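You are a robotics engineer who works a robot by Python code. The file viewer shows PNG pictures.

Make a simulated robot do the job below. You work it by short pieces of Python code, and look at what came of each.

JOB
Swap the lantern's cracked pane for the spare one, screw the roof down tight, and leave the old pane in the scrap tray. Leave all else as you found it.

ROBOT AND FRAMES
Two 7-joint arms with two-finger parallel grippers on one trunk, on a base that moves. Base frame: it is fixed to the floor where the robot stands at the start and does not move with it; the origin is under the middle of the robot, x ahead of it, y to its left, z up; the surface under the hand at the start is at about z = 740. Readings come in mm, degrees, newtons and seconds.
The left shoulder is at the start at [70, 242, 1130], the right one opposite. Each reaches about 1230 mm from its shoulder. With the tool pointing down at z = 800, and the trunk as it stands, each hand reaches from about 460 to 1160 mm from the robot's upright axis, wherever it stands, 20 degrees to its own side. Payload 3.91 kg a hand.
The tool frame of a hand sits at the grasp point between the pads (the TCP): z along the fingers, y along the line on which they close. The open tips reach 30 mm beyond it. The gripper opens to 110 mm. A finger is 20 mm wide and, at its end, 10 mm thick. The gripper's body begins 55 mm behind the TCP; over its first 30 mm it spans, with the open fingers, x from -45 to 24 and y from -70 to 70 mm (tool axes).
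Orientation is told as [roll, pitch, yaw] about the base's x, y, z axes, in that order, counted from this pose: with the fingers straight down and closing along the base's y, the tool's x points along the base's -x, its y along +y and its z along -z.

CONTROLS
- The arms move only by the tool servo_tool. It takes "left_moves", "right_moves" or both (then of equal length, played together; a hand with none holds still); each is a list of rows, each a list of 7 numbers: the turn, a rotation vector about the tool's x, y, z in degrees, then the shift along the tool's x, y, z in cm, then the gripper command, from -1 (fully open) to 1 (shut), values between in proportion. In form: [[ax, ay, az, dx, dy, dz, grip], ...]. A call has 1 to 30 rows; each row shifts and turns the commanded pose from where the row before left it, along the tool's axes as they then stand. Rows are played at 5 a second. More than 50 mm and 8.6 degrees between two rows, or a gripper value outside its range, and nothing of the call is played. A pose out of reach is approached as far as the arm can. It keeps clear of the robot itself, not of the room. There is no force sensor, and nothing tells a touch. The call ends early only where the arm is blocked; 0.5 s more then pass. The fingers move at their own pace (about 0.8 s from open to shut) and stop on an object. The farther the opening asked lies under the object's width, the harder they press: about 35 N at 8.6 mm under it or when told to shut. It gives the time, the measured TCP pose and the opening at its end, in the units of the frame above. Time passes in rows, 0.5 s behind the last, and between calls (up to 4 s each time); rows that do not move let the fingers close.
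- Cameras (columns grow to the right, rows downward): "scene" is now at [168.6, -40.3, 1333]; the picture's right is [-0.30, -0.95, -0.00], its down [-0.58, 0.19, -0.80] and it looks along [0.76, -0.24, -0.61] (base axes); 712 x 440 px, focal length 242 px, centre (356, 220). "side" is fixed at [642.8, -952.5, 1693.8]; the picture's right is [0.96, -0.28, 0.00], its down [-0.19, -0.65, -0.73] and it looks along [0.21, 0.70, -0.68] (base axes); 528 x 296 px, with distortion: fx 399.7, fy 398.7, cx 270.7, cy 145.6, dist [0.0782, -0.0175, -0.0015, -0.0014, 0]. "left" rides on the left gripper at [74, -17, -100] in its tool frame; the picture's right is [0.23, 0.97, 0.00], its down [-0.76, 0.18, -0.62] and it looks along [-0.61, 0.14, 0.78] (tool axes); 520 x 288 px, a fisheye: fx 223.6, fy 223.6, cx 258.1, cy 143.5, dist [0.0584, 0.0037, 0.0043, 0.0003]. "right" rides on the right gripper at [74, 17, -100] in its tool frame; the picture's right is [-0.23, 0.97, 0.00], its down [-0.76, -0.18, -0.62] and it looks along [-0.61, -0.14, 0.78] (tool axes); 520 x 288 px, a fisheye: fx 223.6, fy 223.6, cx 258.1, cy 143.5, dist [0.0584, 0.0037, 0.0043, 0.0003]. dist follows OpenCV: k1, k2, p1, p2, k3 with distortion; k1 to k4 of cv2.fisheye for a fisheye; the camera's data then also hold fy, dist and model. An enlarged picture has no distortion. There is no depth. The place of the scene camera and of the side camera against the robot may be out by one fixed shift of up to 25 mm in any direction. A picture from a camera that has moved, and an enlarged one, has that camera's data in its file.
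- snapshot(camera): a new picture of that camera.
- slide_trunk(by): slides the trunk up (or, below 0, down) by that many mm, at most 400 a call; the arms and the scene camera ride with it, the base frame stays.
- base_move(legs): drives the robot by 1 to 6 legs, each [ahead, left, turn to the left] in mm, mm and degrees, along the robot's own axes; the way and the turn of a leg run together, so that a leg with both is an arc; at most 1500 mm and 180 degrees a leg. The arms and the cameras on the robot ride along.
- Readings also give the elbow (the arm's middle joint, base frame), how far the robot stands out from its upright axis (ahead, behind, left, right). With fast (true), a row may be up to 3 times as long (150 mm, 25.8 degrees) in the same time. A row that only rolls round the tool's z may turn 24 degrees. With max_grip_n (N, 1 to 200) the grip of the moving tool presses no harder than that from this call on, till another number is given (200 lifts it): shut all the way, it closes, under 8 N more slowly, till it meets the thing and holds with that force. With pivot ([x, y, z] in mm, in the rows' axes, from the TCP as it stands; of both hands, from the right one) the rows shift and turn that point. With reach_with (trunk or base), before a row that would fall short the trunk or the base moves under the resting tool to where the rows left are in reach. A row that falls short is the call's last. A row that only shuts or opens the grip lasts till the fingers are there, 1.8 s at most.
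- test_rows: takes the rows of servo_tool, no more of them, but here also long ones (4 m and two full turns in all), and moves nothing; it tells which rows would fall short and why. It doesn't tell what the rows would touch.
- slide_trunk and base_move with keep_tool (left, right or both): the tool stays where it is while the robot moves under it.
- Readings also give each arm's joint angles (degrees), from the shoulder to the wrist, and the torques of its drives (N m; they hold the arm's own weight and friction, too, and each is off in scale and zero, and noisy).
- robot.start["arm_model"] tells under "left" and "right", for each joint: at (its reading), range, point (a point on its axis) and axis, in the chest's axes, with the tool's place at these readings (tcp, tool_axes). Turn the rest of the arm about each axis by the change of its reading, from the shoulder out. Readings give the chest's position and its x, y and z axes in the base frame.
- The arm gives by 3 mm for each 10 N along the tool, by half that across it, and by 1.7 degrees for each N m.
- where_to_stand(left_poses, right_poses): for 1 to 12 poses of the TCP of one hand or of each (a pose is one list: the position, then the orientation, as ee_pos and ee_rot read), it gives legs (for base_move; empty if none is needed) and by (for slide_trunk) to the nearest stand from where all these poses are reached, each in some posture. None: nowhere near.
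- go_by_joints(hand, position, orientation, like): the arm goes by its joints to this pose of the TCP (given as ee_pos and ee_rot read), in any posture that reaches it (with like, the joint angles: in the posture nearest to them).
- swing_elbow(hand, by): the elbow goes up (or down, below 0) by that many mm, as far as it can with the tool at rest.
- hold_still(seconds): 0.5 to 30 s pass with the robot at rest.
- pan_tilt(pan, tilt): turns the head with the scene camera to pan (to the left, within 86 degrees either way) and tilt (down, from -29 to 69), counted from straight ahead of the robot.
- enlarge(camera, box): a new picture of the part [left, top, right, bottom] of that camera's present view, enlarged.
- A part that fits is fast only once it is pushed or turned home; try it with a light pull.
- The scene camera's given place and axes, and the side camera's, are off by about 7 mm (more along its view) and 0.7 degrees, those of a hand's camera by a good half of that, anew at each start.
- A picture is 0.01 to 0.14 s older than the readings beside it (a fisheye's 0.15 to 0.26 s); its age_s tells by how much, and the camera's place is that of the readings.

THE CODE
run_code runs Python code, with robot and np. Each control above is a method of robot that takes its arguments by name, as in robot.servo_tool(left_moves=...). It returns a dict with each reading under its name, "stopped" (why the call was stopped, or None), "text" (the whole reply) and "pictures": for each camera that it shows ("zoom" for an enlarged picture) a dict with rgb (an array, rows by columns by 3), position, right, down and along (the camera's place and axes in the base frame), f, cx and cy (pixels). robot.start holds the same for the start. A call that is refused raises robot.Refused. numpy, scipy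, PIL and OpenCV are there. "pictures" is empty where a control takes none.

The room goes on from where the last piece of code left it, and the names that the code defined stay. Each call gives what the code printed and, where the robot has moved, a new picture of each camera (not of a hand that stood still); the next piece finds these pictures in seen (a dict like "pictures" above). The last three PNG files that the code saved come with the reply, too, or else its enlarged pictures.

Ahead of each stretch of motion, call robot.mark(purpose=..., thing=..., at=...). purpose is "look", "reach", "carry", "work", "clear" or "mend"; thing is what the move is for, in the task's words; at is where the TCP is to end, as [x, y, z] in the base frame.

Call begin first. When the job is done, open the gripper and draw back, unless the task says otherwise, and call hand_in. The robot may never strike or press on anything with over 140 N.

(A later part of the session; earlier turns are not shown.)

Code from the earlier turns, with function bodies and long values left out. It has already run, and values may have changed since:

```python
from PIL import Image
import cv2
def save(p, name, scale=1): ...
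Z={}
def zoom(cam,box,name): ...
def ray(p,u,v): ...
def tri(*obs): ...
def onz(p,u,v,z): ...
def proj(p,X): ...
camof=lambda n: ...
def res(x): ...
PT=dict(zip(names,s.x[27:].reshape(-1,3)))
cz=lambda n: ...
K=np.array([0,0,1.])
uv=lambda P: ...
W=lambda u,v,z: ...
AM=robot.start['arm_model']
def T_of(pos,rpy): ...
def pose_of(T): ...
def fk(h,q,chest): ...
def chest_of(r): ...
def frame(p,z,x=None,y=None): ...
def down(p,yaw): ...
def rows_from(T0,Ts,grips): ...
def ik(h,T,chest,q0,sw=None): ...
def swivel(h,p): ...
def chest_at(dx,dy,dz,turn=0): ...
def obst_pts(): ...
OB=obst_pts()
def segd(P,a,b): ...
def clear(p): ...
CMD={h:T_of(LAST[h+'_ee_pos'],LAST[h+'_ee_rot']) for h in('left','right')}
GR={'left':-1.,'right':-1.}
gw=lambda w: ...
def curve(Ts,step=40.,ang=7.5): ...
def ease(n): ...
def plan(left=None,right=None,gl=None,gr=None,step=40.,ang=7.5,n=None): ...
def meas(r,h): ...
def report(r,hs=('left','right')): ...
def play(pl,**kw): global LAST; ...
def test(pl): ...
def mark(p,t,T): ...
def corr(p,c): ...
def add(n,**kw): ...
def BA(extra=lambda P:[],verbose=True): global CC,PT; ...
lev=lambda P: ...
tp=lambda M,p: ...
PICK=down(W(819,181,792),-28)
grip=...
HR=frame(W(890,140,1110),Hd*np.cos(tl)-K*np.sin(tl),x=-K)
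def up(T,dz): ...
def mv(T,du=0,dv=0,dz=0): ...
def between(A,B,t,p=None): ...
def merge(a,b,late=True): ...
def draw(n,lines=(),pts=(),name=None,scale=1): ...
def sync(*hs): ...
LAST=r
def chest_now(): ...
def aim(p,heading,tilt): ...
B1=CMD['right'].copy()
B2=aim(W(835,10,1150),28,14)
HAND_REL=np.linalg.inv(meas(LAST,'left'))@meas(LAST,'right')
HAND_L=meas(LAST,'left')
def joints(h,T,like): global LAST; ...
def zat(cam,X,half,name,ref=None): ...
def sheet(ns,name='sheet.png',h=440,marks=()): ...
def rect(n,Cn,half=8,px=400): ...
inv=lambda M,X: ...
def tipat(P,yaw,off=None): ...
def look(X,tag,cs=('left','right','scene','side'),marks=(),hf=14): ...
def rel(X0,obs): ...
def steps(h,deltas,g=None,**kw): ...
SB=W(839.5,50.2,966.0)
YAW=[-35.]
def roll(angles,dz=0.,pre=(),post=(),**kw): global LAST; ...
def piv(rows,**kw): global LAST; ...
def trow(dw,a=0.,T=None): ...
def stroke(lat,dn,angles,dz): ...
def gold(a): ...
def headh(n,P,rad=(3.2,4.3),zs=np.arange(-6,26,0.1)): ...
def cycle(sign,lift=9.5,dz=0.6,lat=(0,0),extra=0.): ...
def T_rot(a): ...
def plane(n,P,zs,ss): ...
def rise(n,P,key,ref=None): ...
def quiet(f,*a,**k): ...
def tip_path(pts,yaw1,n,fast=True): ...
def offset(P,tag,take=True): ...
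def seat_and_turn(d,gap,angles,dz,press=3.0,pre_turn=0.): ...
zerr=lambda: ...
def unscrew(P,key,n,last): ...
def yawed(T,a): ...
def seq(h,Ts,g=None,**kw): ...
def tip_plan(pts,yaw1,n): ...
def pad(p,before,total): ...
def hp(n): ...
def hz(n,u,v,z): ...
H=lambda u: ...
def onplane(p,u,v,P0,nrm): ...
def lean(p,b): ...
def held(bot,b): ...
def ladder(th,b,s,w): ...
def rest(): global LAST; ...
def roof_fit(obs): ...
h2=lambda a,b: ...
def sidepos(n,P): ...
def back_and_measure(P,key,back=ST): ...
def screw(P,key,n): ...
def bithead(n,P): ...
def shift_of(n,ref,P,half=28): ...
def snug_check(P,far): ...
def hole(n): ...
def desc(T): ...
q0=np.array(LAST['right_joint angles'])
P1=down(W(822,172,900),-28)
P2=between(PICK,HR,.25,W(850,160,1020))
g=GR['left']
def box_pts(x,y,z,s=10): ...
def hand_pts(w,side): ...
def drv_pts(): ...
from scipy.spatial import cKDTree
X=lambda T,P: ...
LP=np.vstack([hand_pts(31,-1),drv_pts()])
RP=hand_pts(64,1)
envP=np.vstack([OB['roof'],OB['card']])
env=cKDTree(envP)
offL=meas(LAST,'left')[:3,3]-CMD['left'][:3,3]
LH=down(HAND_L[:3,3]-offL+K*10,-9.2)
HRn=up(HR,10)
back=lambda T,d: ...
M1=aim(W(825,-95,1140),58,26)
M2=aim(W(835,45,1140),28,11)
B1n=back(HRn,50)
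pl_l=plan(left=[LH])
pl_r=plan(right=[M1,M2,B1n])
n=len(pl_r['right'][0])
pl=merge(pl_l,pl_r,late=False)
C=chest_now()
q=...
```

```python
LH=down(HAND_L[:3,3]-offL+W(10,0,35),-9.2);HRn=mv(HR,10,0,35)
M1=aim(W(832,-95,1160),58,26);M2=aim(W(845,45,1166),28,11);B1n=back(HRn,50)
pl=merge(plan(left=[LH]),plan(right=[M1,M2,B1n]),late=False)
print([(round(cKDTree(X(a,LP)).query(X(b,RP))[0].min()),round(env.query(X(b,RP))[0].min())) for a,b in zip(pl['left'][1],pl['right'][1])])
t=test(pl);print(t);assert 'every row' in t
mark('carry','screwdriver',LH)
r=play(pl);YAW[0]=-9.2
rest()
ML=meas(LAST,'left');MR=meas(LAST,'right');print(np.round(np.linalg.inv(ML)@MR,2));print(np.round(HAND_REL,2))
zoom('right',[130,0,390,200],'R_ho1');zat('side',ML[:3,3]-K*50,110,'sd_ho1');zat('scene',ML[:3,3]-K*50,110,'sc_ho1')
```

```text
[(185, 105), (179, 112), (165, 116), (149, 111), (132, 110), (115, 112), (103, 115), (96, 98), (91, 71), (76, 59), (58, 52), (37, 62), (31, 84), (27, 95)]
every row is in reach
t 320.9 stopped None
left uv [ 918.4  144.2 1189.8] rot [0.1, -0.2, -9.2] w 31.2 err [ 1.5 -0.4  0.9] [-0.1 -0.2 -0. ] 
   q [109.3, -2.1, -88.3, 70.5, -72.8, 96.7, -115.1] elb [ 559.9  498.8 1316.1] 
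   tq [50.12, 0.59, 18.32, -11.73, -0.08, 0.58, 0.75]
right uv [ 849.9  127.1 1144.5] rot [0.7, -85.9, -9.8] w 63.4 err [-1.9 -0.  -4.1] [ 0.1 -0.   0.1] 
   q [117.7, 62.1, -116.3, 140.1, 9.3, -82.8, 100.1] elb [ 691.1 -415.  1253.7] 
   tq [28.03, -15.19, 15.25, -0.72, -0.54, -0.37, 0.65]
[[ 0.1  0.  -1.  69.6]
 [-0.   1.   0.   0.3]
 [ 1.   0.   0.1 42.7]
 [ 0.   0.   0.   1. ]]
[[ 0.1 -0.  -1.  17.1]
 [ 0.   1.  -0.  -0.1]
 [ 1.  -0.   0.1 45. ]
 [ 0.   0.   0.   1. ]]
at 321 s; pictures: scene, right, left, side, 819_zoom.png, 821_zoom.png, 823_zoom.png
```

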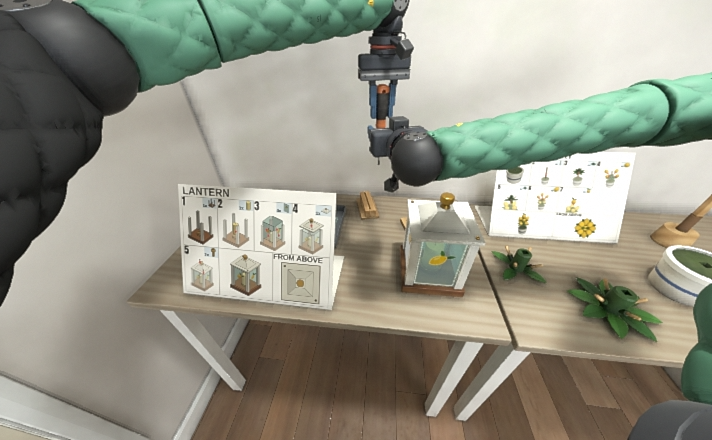

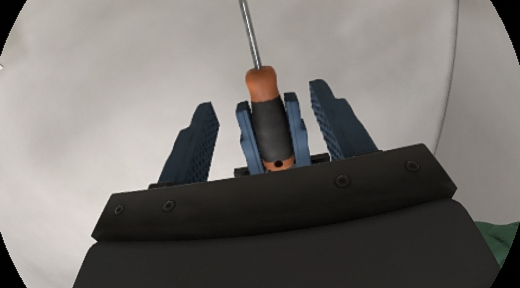

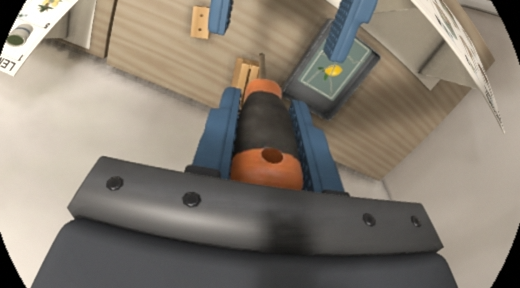

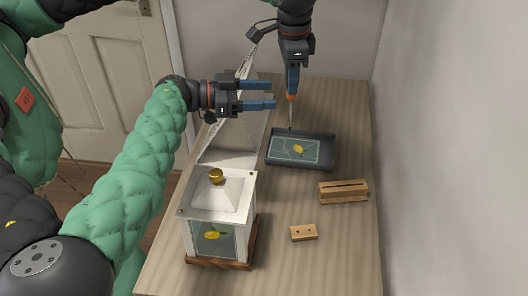

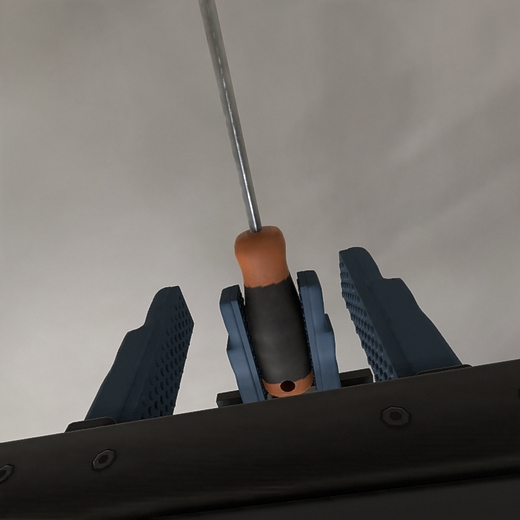

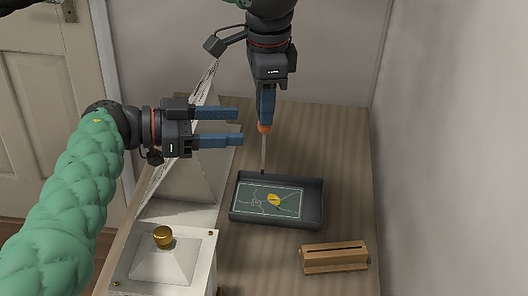

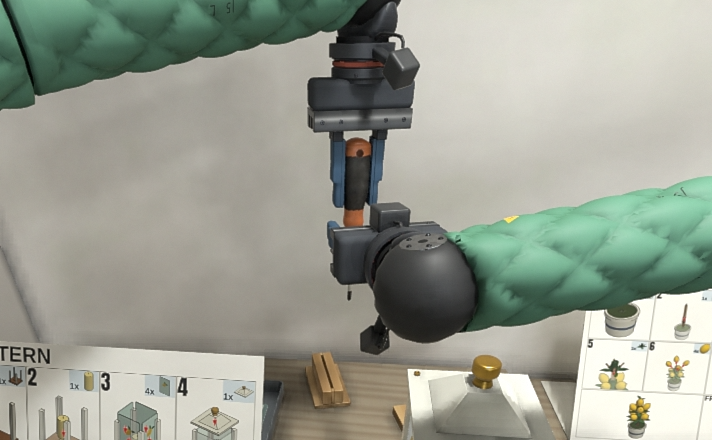

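```python
c=cz('R_ho1')
Rinv=np.linalg.inv(MR)
for z in (30,45,62,120,161):
    P=tp(ML,[-2.3*z/161,2.5*z/161,z]);print(z,np.round(proj(c,P),1),np.round(tp(Rinv,P),1))
for s in (-1,1): print('R tip',np.round(proj(c,tp(MR,[0,s*31.7,30])),1),'L tip',np.round(proj(c,tp(ML,[0,s*15.6,30])),1))
```

```text
30 [262.9 283. ] [-18.   -0.   68.9]
45 [257.1 255.8] [-3.1  0.3 70.2]
62 [250.  221.9] [13.9  0.5 71.8]
120 [218.5  73.3] [71.6  1.5 77. ]
161 [186.3 -78.8] [112.5   2.2  80.8]
R tip [183.7 303.5] L tip [233.7 289.4]
R tip [332.1 272.6] L tip [291.  277.4]
at 321 s; pictures: none, as the robot has not moved
```

```python
TG=ML@HAND_REL
dlt=TG[:3,3]-MR[:3,3]+MR[:3,1]*1.0-MR[:3,2]*1.0
HRc=CMD['right'].copy();HRc[:3,3]+=dlt
mark('reach','screwdriver',HRc)
A=CMD['right'].copy()
r=seq('right',[between(A,HRc,t) for t in(.35,.75,1.)],[GR['right'],gw(56),gw(46)])
rest();ML=meas(LAST,'left');MR=meas(LAST,'right');print(np.round(np.linalg.inv(ML)@MR,2))
zoom('right',[150,10,370,190],'R_ho2');zat('side',ML[:3,3]-K*40,55,'sd_ho2')
```

```text
t 322.5 stopped None
right uv [ 903.2  139.1 1144.6] rot [1.8, -85.7, -10.9] w 45.7 err [ 1.7 -1.7 -1.9] [0.1 0.2 0.1] 
   q [116.8, 60.4, -116.0, 133.7, 9.4, -78.1, 99.9] elb [ 700.6 -401.  1254.7] 
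   tq [30.87, -14.83, 16.31, -1.04, -0.61, -0.44, 0.62]
[[ 0.1  0.  -1.  17.5]
 [ 0.   1.   0.  -0.4]
 [ 1.  -0.   0.1 44.1]
 [ 0.   0.   0.   1. ]]
at 323 s; pictures: scene, right, side, 827_zoom.png, 829_zoom.png
```

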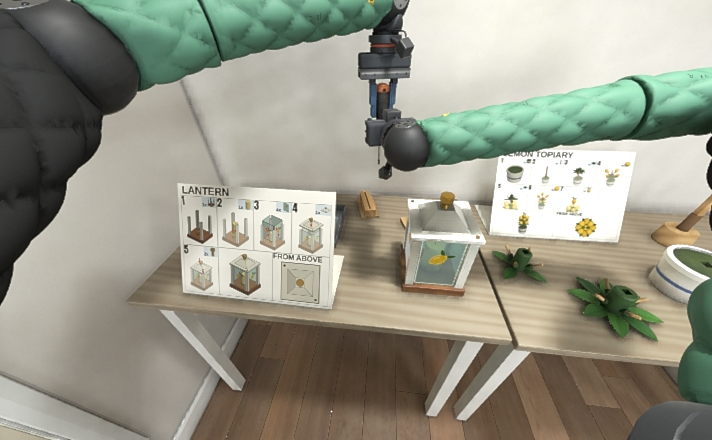

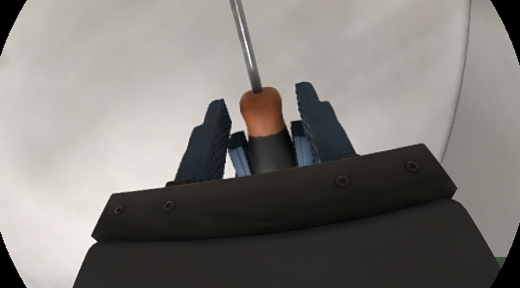

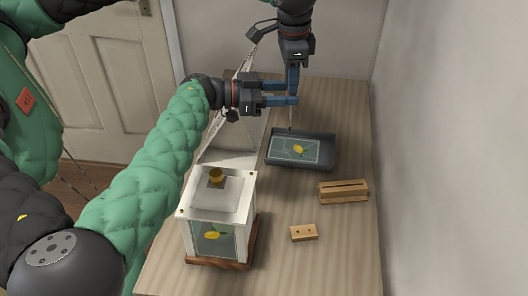

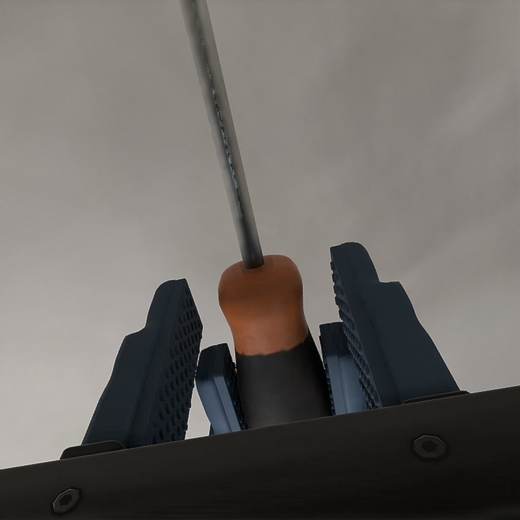

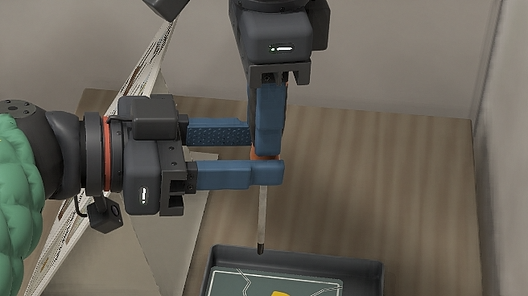

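```python
r=grip('right',1.0,max_grip_n=200)
rest();report(LAST)
zoom('right',[150,10,370,190],'R_ho3')
print([k for k in Z if k.startswith('R_drv')])
sheet(['R_ho3','R_drvd','R_drve'],'a.png') if 0 else None
```

```text
t 323.7 stopped None
right uv [ 903.3  139.7 1145. ] rot [2.9, -85.7, -12.0] w 25.6 err [ 1.8 -1.1 -1.5] [0.1 0.2 0.2] 
   q [116.8, 60.4, -115.9, 133.7, 9.6, -78.0, 99.9] elb [ 697.1 -403.5 1254.9] 
   tq [30.79, -14.8, 17.3, -0.79, -0.61, -0.45, 0.67]
t 324.2 stopped None
left uv [ 919.4  144.  1188.3] rot [0.1, -0.2, -9.2] w 31.2 err [ 2.5 -0.6 -0.6] [-0.1 -0.2 -0. ] 
   q [109.4, -2.2, -88.2, 70.3, -72.7, 96.9, -115.1] elb [ 559.6  499.2 1313. ] 
   tq [51.29, 1.44, 19.82, -11.93, -0.18, 0.38, 0.73]
right uv [ 903.1  139.6 1144.4] rot [3.0, -85.7, -12.1] w 25.6 err [ 1.6 -1.2 -2.1] [0.1 0.2 0.2] 
   q [117.7, 60.2, -116.9, 133.7, 9.6, -77.9, 100.4] elb [ 698.8 -398.8 1255.2] 
   tq [29.88, -14.77, 16.08, -1.48, -0.09, -0.14, 0.54]
['R_drv', 'R_drvb', 'R_drvc', 'R_drvd', 'R_drve']
at 324 s; pictures: scene, right, side, 833_zoom.png
```

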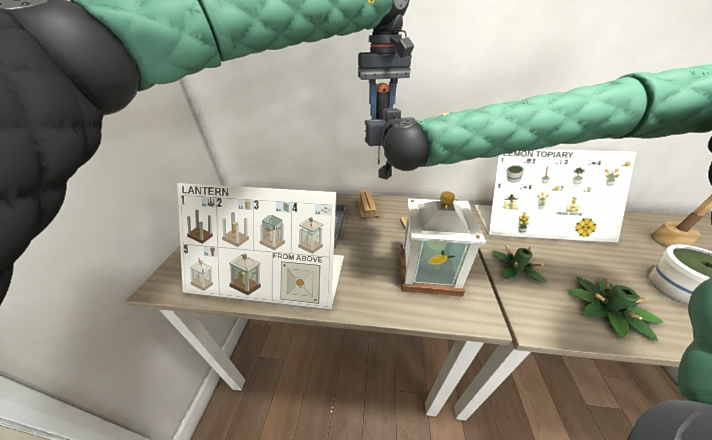

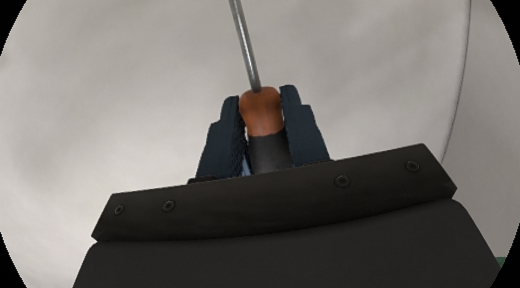

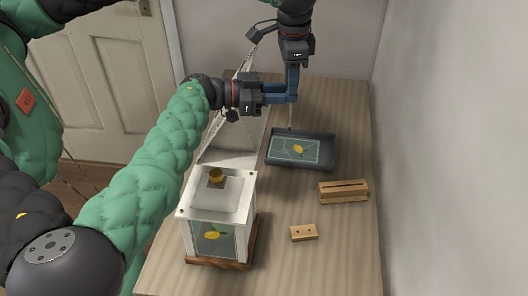

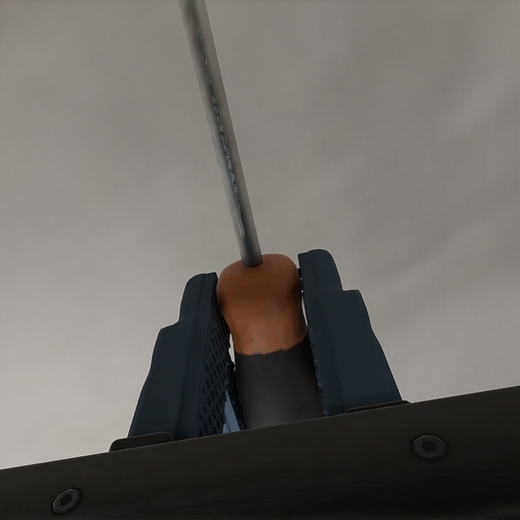

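```python
C=chest_now();q0=np.array(LAST['right_joint angles']);print('swivel now',swivel('right',fk('right',q0,C)[1]))
for dz in (0,150,250,330):
    C2=C.copy();C2[2,3]+=dz
    for sw in (80,70,60,50):
        q=q0.copy();o=''
        for nm,T in (('HR',HRc),('P2',P2),('P1',P1),('PICK',PICK)):
            q,e,p=ik('right',T,C2,q,sw)
            if nm in('HR','PICK'): o+=' %s %s e%.1f elb %s'%(nm,np.round(q).astype(int),e,np.round(uv(p[3])).astype(int))
        print(dz,sw,o,clear(p)['roof'])
```

```text
swivel now 77.05250386351736
0 80  HR [ 113   61 -111  134   10  -78   97] e0.0 elb [ 714 -404 1226] PICK [  90   50 -107  115   83  -75   94] e0.0 elb [ 781 -300 1116] 18
0 70  HR [ 128   57 -129  134   11  -77  107] e0.0 elb [ 700 -388 1303] PICK [ 101   46 -121  115   88  -66   95] e0.0 elb [ 787 -276 1184] 36
0 60  HR [ 138   50 -142  134   12  -75  116] e0.0 elb [ 682 -359 1375] PICK [ 110   41 -133  115   93  -58   95] e0.0 elb [ 786 -242 1248] 60
0 50  HR [ 142   47 -147  134   12  -74  121] e0.1 elb [ 671 -340 1409] PICK [ 117   35 -143  115   98  -49   94] e0.0 elb [ 779 -198 1306] 84
150 80  HR [  95   61 -111  132   -8  -80  103] e0.0 elb [ 733 -393 1285] PICK [  77   47 -107  108   73  -68   94] e0.0 elb [ 780 -278 1176] 32
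150 70  HR [ 109   56 -128  132   -6  -81  113] e0.0 elb [ 741 -367 1359] PICK [  87   44 -120  108   77  -60   96] e0.0 elb [ 798 -249 1237] 57
150 60  HR [ 120   50 -141  132   -4  -82  122] e0.0 elb [ 743 -329 1429] PICK [  96   39 -132  108   82  -52   98] e0.0 elb [ 808 -211 1293] 81
150 50  HR [ 124   46 -147  132   -3  -83  128] e0.0 elb [ 742 -303 1467] PICK [ 102   33 -142  108   86  -44   99] e0.0 elb [ 812 -164 1344] 100
250 80  HR [  83   59 -109  128  -18  -81  107] e0.0 elb [ 737 -381 1322] PICK [  69   44 -106  100   67  -64   92] e0.0 elb [ 772 -258 1217] 46
250 70  HR [  97   55 -126  128  -16  -83  116] e0.0 elb [ 757 -351 1391] PICK [  78   41 -119  100   72  -56   95] e0.0 elb [ 794 -228 1270] 69
250 60  HR [ 107   49 -139  128  -13  -86  125] e0.0 elb [ 771 -309 1455] PICK [  86   36 -131  100   76  -48   98] e0.0 elb [ 810 -188 1319] 92
250 50  HR [ 112   44 -147  128  -11  -87  132] e0.0 elb [ 777 -272 1499] PICK [  92   31 -141  100   81  -41  100] e0.0 elb [ 819 -142 1364] 104
330 80  HR [  74   57 -108  123  -26  -80  110] e0.0 elb [ 736 -370 1352] PICK [  63   40 -106   93   64  -60   91] e0.0 elb [ 760 -238 1249] 58
330 70  HR [  87   53 -124  123  -22  -84  119] e0.0 elb [ 763 -337 1415] PICK [  72   38 -118   93   69  -53   94] e0.0 elb [ 785 -207 1296] 80
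330 60  HR [  97   48 -137  123  -19  -87  127] e0.0 elb [ 784 -293 1473] PICK [  79   34 -130   93   74  -45   97] e0.0 elb [ 804 -169 1340] 99
330 50  HR [ 104   42 -147  123  -15  -90  135] e0.0 elb [ 796 -244 1522] PICK [  85   29 -140   93   78  -38  100] e0.0 elb [ 815 -123 1379] 107
at 324 s; pictures: none, as the robot has not moved
```

```python
mark('clear','screwdriver',up(CMD['left'],250))
r=grip('left',-1.0)
assert r['left_width']>60 and r['right_width']>24
r=robot.slide_trunk(by=250,keep_tool='right');LAST=r
CMD['left']=up(CMD['left'],250)
rest();report(LAST);print(r['text'][:400]);print(LAST['chest position'])
zoom('right',[150,10,370,190],'R_ho4')
```

```text
t 325.2 stopped None
left uv [ 919.9  144.  1189.3] rot [0.0, 0.0, -9.2] w 109.9 err [ 3.  -0.7  0.4] [ 0.  0. -0.] 
   q [109.3, -2.2, -88.1, 70.1, -72.5, 97.1, -115.3] elb [ 559.6  499.2 1313. ] 
   tq [49.71, 1.44, 19.13, -10.65, -0.17, 0.49, 0.75]
t 330.0 stopped None
left uv [ 920.1  144.2 1439.6] rot [0.0, 0.0, -9.2] w 109.9 err [ 3.2 -0.5  0.7] [ 0.  0. -0.] 
   q [109.5, -2.0, -88.3, 70.6, -72.3, 96.9, -115.0] elb [ 560.7  505.  1565.7] 
   tq [50.59, 0.18, 18.84, -11.03, -0.07, 0.6, 0.74]
right uv [ 902.7  140.5 1144.9] rot [3.1, -85.6, -12.2] w 25.6 err [ 1.2 -0.3 -1.6] [0.1 0.3 0.2] 
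   q [96.3, 55.1, -126.0, 128.1, -16.2, -83.6, 116.1] elb [ 746.8 -351.5 1395.1] 
   tq [34.98, -5.96, 15.01, 6.24, -0.61, -0.69, 0.75]
time: 329.5
left_ee_pos: [899.3, -242.4, 1439.5]
left_ee_rot: [0.0, 0.0, -9.2]
left_width: 109.9
left_joint angles: [109.5, -2.0, -88.3, 70.6, -72.3, 96.9, -115.1]
left_joint torques: [50.7, -0.19, 19.05, -11.25, -0.11, 0.67, 0.87]
left_elbow: [717.6, 233.3, 1565.7]
right_ee_pos: [881.8, -238.8, 1144.7]
right_ee_rot: [2.9, -85.6, -12.0]
right_width: 25.6
right_joint angles: [96.3, 55.1, -126.0, 12
[150.6, 40.6, 1381.6]
at 330 s; pictures: scene, left, side, 838_zoom.png
```

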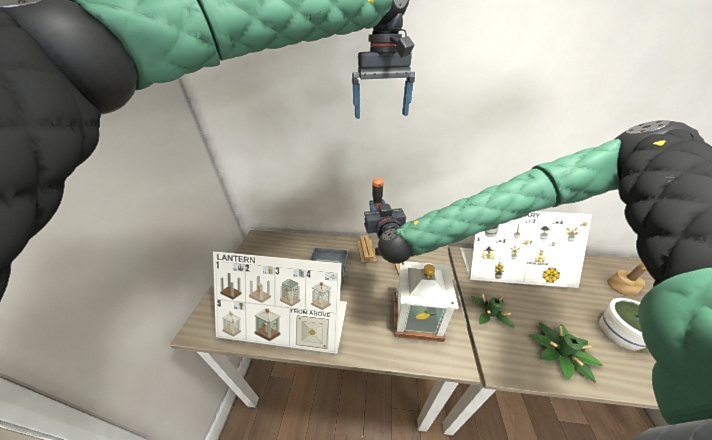

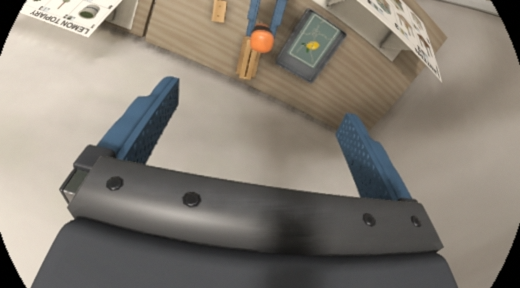

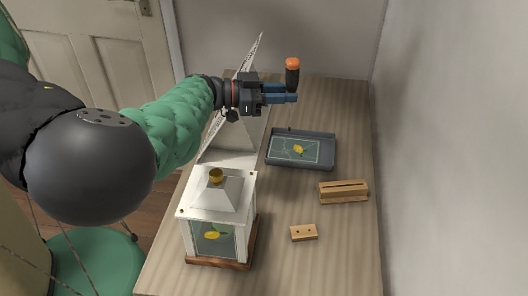

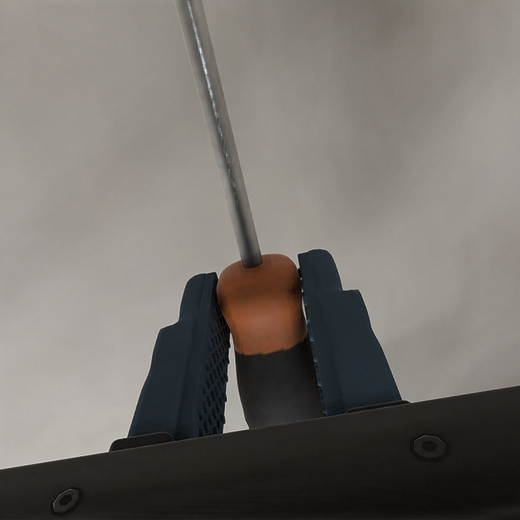

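```python
DR=X(np.linalg.inv(HAND_REL),drv_pts())
RP2=np.vstack([hand_pts(26,1),DR])
P1=down(W(821,174,880),-28);P2=between(PICK,HR,.3,W(850,160,1030))
pl=plan(right=[P2,P1]);C=chest_now();q=np.array(LAST['right_joint angles'])
eR,eC=cKDTree(OB['roof']),cKDTree(OB['card'])
for T in pl['right'][1]:
    q,e,p=ik('right',T,C,q,75)
    print(np.round(uv(T[:3,3])),'roof %.0f card %.0f'%(eR.query(X(T,RP2))[0].min(),eC.query(X(T,RP2))[0].min()),np.round(q),clear(p)['roof'])
for z in (850,820,792): T=down(W(819,179,z),-28);print(z,'roof %.0f card %.0f'%(eR.query(X(T,RP2))[0].min(),eC.query(X(T,RP2))[0].min()))
t=test(pl);print(t);assert 'every row' in t
assert min(min(eR.query(X(T,RP2))[0].min(),eC.query(X(T,RP2))[0].min()) for T in pl['right'][1])>15
mark('carry','screwdriver',PICK)
r=play(pl);rest()
q=np.array(LAST['right_joint angles']);C=chest_now();p=fk('right',q,C)[1];sw=swivel('right',p);print('sw',sw,clear(p))
q2,e,p2=ik('right',PICK,C,q,sw);print(np.round(q2),clear(p2))
```

```text
[ 900.  141. 1146.] roof 103 card 94 [  91.   57. -118.  129.  -14.  -82.  111.] 167
[ 896.  142. 1144.] roof 110 card 93 [  93.   57. -119.  130.   -8.  -82.  111.] 181
[ 891.  144. 1138.] roof 105 card 92 [  94.   57. -119.  130.    1.  -81.  111.] 197
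[ 885.  146. 1129.] roof 99 card 93 [  96.   56. -118.  130.    9.  -80.  110.] 209
[ 880.  148. 1116.] roof 96 card 93 [  96.   55. -118.  130.   17.  -78.  110.] 217
[ 874.  150. 1101.] roof 93 card 92 [  97.   55. -118.  129.   25.  -77.  110.] 222
[ 868.  153. 1084.] roof 92 card 91 [  96.   54. -117.  127.   32.  -75.  109.] 224
[ 861.  155. 1066.] roof 92 card 84 [  96.   53. -117.  126.   39.  -73.  108.] 222
[ 855.  158. 1046.] roof 91 card 70 [  95.   52. -116.  124.   46.  -72.  106.] 219
[ 849.  161. 1026.] roof 82 card 56 [  94.   51. -116.  122.   53.  -70.  104.] 213
[842. 164. 998.] roof 78 card 37 [  92.   50. -115.  119.   59.  -69.  102.] 197
[835. 167. 962.] roof 59 card 27 [  89.   49. -115.  116.   64.  -67.  100.] 174
[828. 170. 922.] roof 40 card 23 [  85.   48. -114.  112.   69.  -65.   98.] 146
[823. 173. 892.] roof 39 card 19 [  83.   46. -114.  109.   72.  -64.   96.] 127
[821. 174. 880.] roof 40 card 18 [  81.   46. -114.  108.   74.  -64.   95.] 119
850 roof 52 card 14
820 roof 65 card 14
792 roof 65 card 13
every row is in reach
t 333.5 stopped None
right uv [821.8 172.  876.9] rot [0.0, -0.1, -27.9] w 25.6 err [ 0.8 -2.  -3.1] [-0.  -0.1 -0.1] 
   q [82.2, 45.5, -115.6, 107.2, 73.2, -62.3, 95.1] elb [ 779.  -268.8 1314.3] 
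   tq [42.21, -0.58, 16.23, 4.48, 0.45, -0.1, 0.62]
sw 73.52496881848593 {'roof': 119, 'card': 97, 'card2': 373, 'spare': 234}
[  75.   42. -115.  101.   70.  -59.   95.] {'roof': 62, 'card': 88, 'card2': 351, 'spare': 207}
at 334 s; pictures: scene, right, side
```

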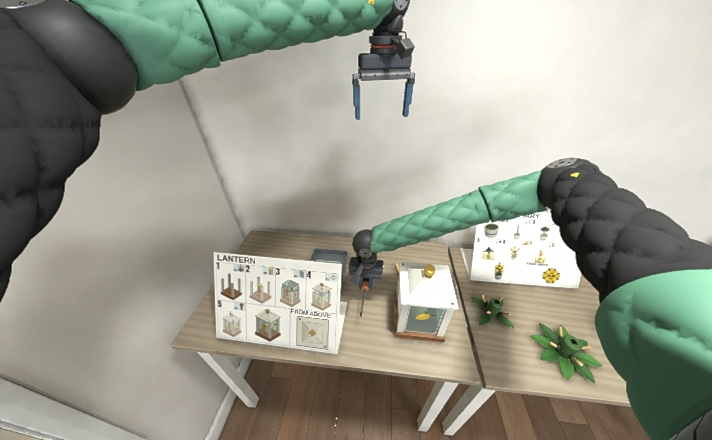

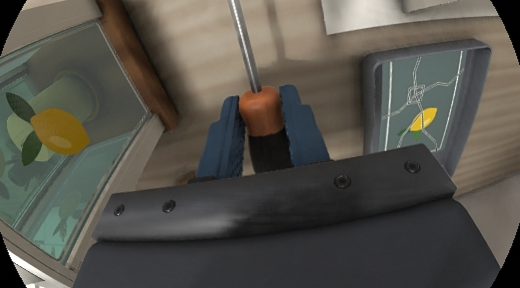

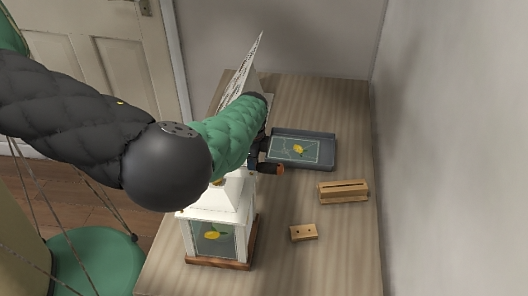

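```python
r=robot.swing_elbow(hand='right',by=70);LAST=r;report(r,['right'])
q=np.array(r['right_joint angles']);C=chest_now();p=fk('right',q,C)[1];sw=swivel('right',p);q2,e,p2=ik('right',PICK,C,q,sw);print('sw',sw,clear(p2))
assert clear(p2)['roof']>76
err=meas(r,'right')[:3,3]-CMD['right'][:3,3];print(uv(err))
PUT=down(W(819.5,178,795),-28);A=CMD['right'].copy()
r=seq('right',[between(A,PUT,t) for t in(.2,.5,.78,.94,1.)]);rest();report(LAST,['right'])
q=np.array(LAST['right_joint angles']);p=fk('right',q,chest_now())[1];print(clear(p))
zoom('right',[150,0,370,190],'R_put');zat('scene',W(790,178,775),110,'sc_put');zat('side',W(850,178,775),80,'sd_put')
```

```text
t 335.2 stopped None
right uv [821.2 169.6 876.3] rot [0.1, 0.0, -27.9] w 25.6 err [ 0.2 -4.4 -3.7] [-0.1  0.  -0.1] 
   q [91.9, 40.7, -129.7, 106.8, 77.9, -52.9, 97.7] elb [ 795.1 -225.5 1381.4] 
   tq [43.94, -4.11, 15.85, 3.82, 0.46, -0.19, 0.67]
sw 62.08422197985529 {'roof': 89, 'card': 88, 'card2': 372, 'spare': 207}
[ 0.2 -4.4 -3.7]
t 336.7 stopped None
right uv [818.9 176.2 793.5] rot [0.1, 0.0, -27.9] w 25.6 err [-0.6 -1.8 -1.5] [-0.1  0.  -0.1] 
   q [80.3, 40.2, -122.7, 100.6, 71.9, -53.8, 96.6] elb [ 787.9 -224.2 1295.8] 
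   tq [42.59, -0.36, 16.05, 5.02, 0.48, -0.21, 0.65]
t 337.2 stopped None
right uv [819.1 176.2 793.3] rot [0.1, 0.0, -27.9] w 25.6 err [-0.4 -1.8 -1.7] [-0.1  0.  -0.1] 
   q [80.3, 40.2, -122.7, 100.6, 71.9, -53.8, 96.6] elb [ 787.9 -224.2 1295.8] 
   tq [43.27, -0.51, 14.0, 5.64, 0.42, -0.14, 0.65]
{'roof': 75, 'card': 93, 'card2': 360, 'spare': 205}
at 337 s; pictures: scene, right, side, 847_zoom.png, 849_zoom.png, 851_zoom.png
```

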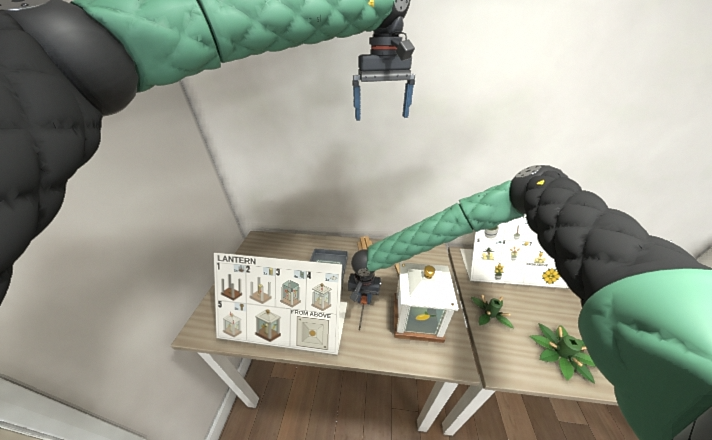

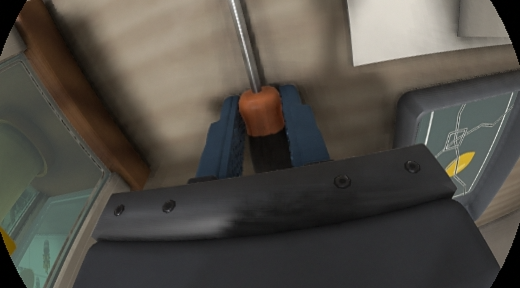

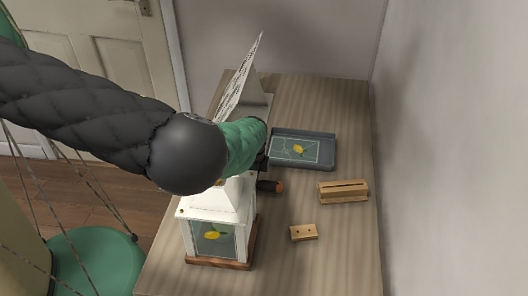

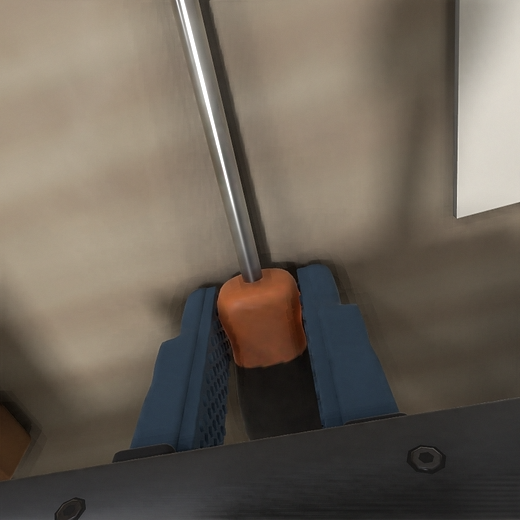

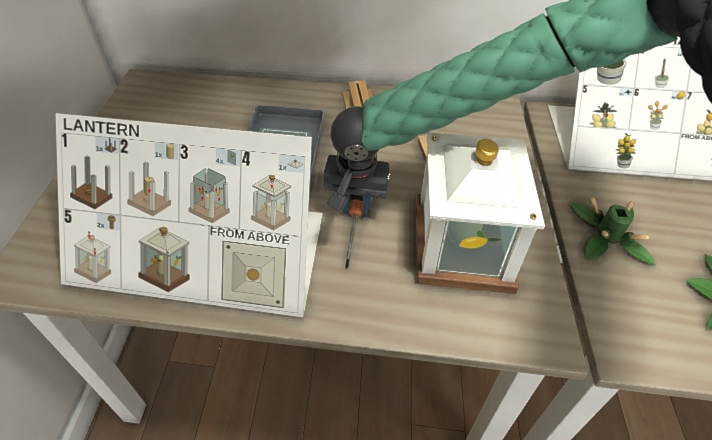

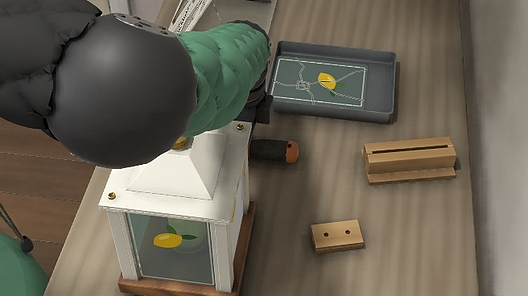

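```python
mark('clear','screwdriver',up(PUT,-1))
T=up(PUT,-1)
r=seq('right',[T,T,T,T],[1.0,gw(30),gw(38),gw(48)]);rest()
zoom('right',[150,0,370,190],'R_put2');zat('side',W(850,178,775),80,'sd_put2')
```

```text
t 338.9 stopped None
right uv [818.8 177.5 792.1] rot [0.2, 0.4, -28.0] w 48.1 err [-0.7 -0.5 -1.9] [-0.2  0.4  0. ] 
   q [80.2, 40.2, -122.5, 100.4, 72.2, -53.7, 96.3] elb [ 786.3 -223.2 1295.6] 
   tq [42.1, -1.16, 15.56, 5.16, 0.49, -0.14, 0.61]
at 339 s; pictures: scene, right, side, 855_zoom.png, 857_zoom.png
```

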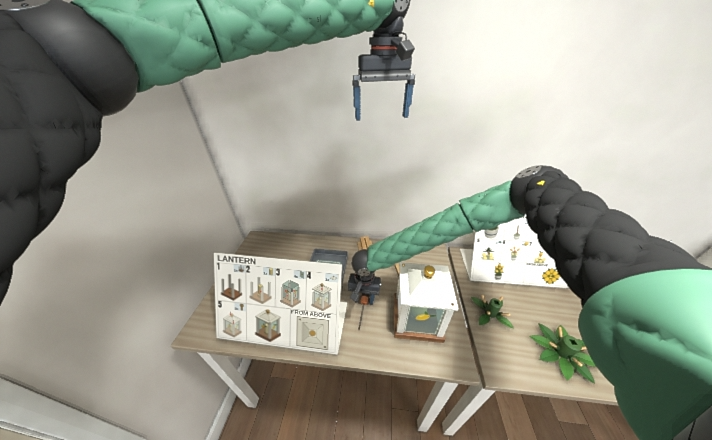

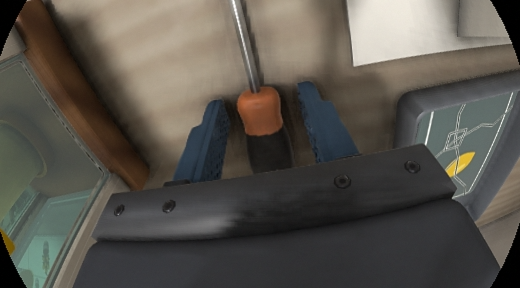

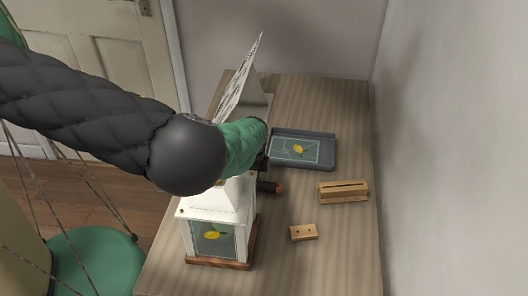

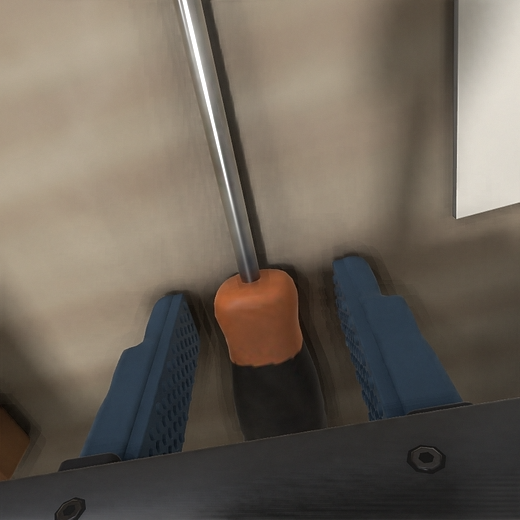

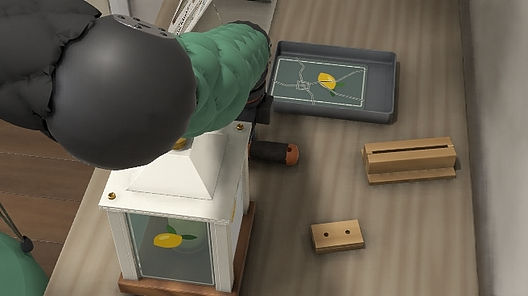

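```python
END=down(W(815,150,1095),-28)
pl=plan(right=[down(W(820,174,880),-28),down(W(819,166,1000),-28),END],step=42)
Ts=pl['right'][1];RP3=hand_pts(110,1)
print([(round(uv(T[:3,3])[2]),round(eR.query(X(T,RP3))[0].min()),round(eC.query(X(T,RP3))[0].min())) for T in Ts])
gs=[gw(52) if uv(T[:3,3])[2]<900 else -1. for T in Ts]
mark('clear','screwdriver',END)
r=seq('right',Ts,gs);rest();report(LAST)
zoom('side',[150,100,400,285],'sd_end');zat('scene',W(800,100,830),260,'sc_end');zat('scene',W(690,-16,860),110,'sc_end2')
```

```text
[(806, 64, 15), (833, 61, 16), (871, 41, 18), (909, 38, 19), (947, 41, 22), (985, 38, 30), (1022, 46, 41), (1059, 73, 42), (1085, 92, 53), (1095, 93, 60)]
t 341.9 stopped None
right uv [ 815.4  149.7 1094.4] rot [0.0, 0.2, -28.0] w 109.9 err [ 0.4 -0.3 -0.6] [-0.   0.2  0. ] 
   q [101.4, 52.0, -115.8, 118.6, 87.7, -71.9, 93.3] elb [ 759.8 -325.2 1447.4] 
   tq [38.5, -8.05, 16.95, 1.96, 0.35, -0.3, 0.75]
t 342.4 stopped None
left uv [ 919.3  144.7 1439.6] rot [-0.1, -0.1, -9.2] w 109.9 err [2.4 0.1 0.7] [ 0.1 -0.1  0. ] 
   q [108.8, -1.9, -88.3, 71.3, -73.0, 96.5, -114.6] elb [ 557.9  502.  1569.3] 
   tq [50.51, -0.6, 19.02, -11.42, -0.16, 0.63, 0.73]
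right uv [ 815.   149.6 1094.3] rot [0.0, 0.2, -28.0] w 109.9 err [ 0.  -0.4 -0.7] [-0.   0.2  0. ] 
   q [101.4, 52.0, -115.8, 118.6, 87.7, -71.9, 93.3] elb [ 757.8 -322.7 1451.6] 
   tq [38.13, -9.05, 16.99, 0.82, 0.39, -0.05, 0.64]
Traceback (most recent call last):
  File "code122", line 8, in <module>
    zoom('side',[150,100,400,285],'sd_end');zat('scene',W(800,100,830),260,'sc_end');zat('scene',W(690,-16,860),110,'sc_end2')
                                            ~~~^^^^^^^^^^^^^^^^^^^^^^^^^^^^^^^^^^^^^
  File "code29", line 12, in zat
    return zoom(cam,[int(round(u-half)),int(round(v-half)),int(round(u+half)),int(round(v+half))],name)
  File "code2", line 4, in zoom
    z=robot.enlarge(camera=cam,box=box)['pictures']['zoom']; Z[name]=z; return z
      ~~~~~~~~~~~~~^^^^^^^^^^^^^^^^^^^^
Refused: -80 is not a number from 0 to 440
at 342 s; pictures: scene, right, side, 861_zoom.png
```

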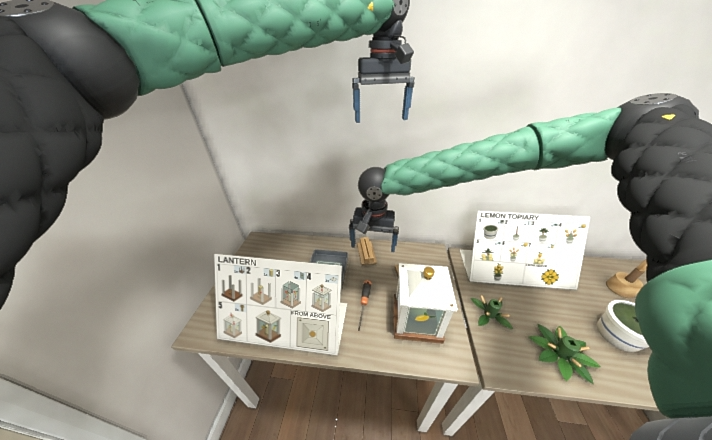

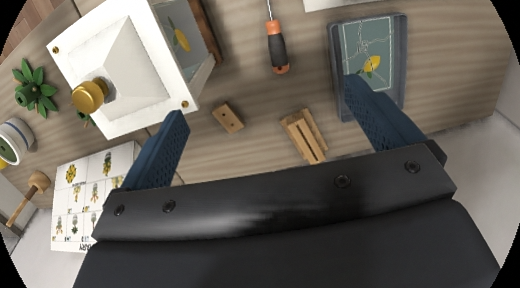

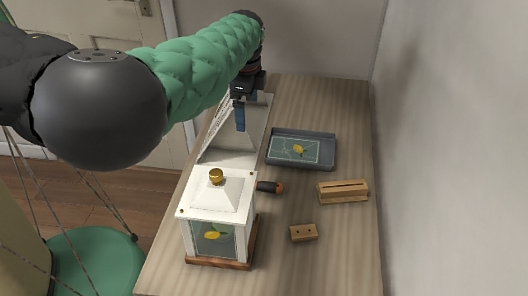

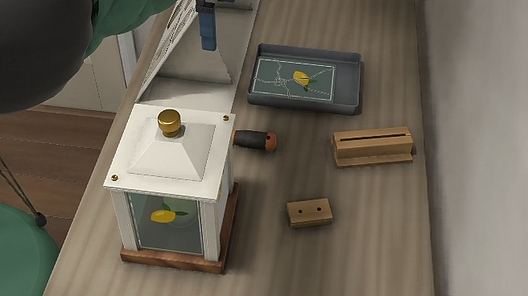

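```python
zoom('scene',[335,245,475,350],'sc_end');zoom('side',[170,160,265,230],'sd_end2');zoom('side',[170,190,270,275],'sd_end3')
s0=robot.start['pictures']['side']['rgb'];s1=robot.snapshot(camera='side')['pictures']['side']['rgb']
cr=lambda a:cv2.resize(np.ascontiguousarray(a[60:290,140:400]),None,fx=3,fy=3,interpolation=cv2.INTER_CUBIC)
Image.fromarray(np.hstack([cr(s0),cr(s1)])).save('a.png')
Image.fromarray(Z['sc_end']['rgb']).save('b.png')
Image.fromarray(np.hstack([Z['sd_end2']['rgb'],Z['sd_end3']['rgb']])).save('c.png')
print('lantern shift px',shift_of('sd_end2','sd_roof11',PT['cFR']))
```

```text
lantern shift px (np.int64(0), np.int64(0))
at 342 s; pictures: a.png, b.png, c.png
```

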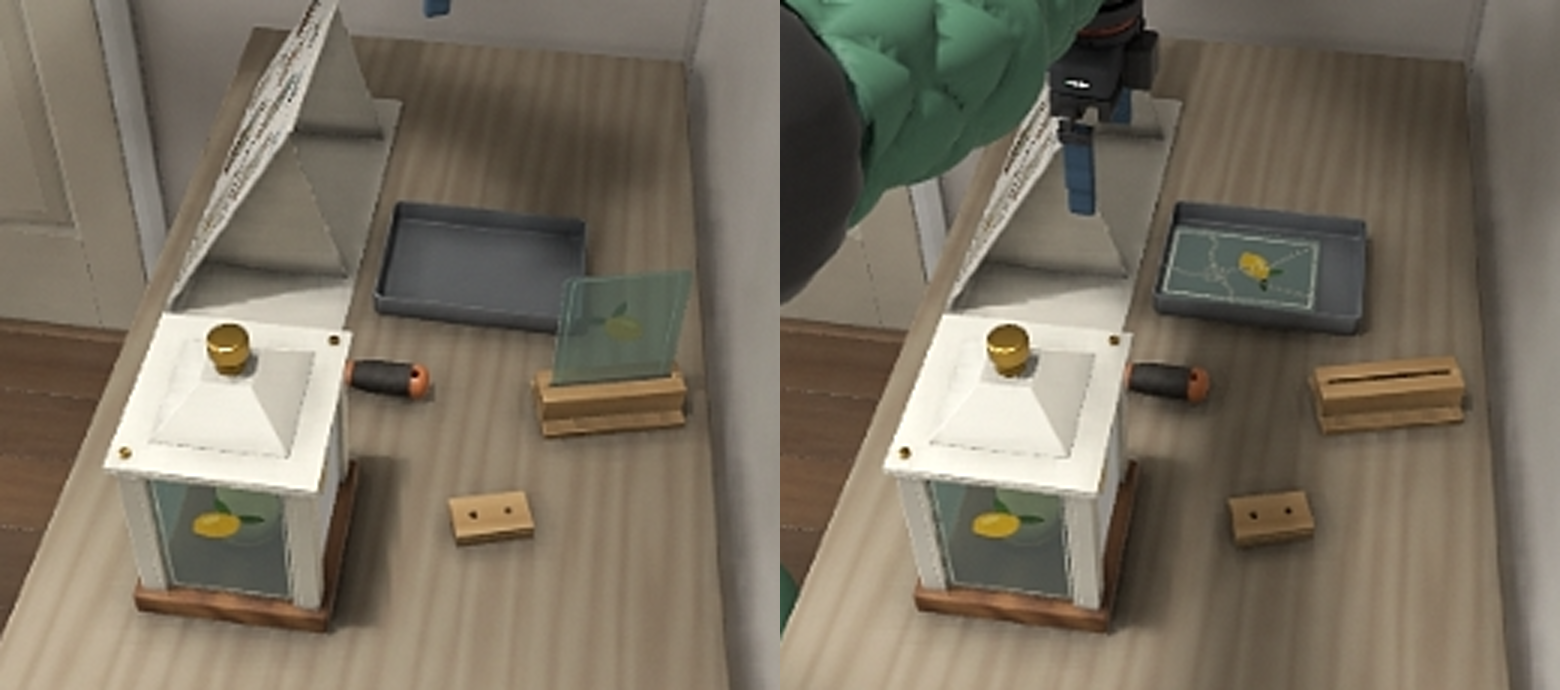

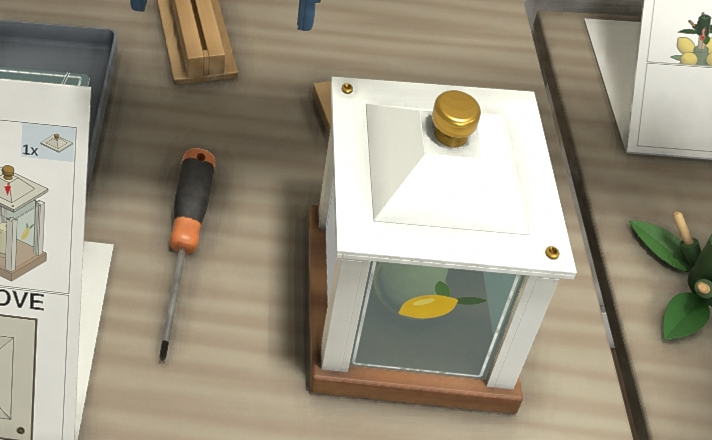

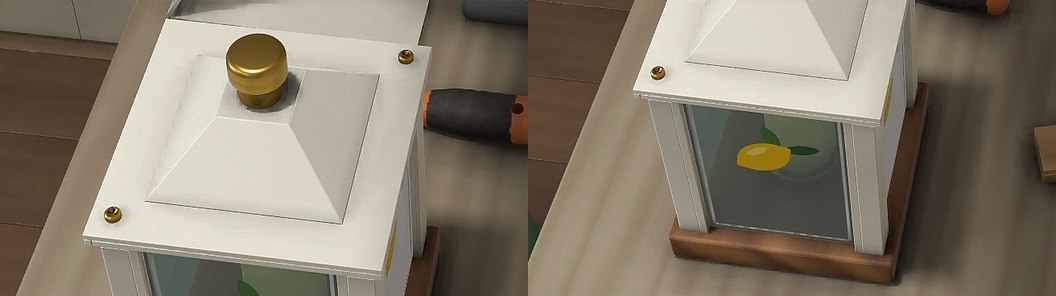

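Request:
hand_in()

```text
Handed in.
```

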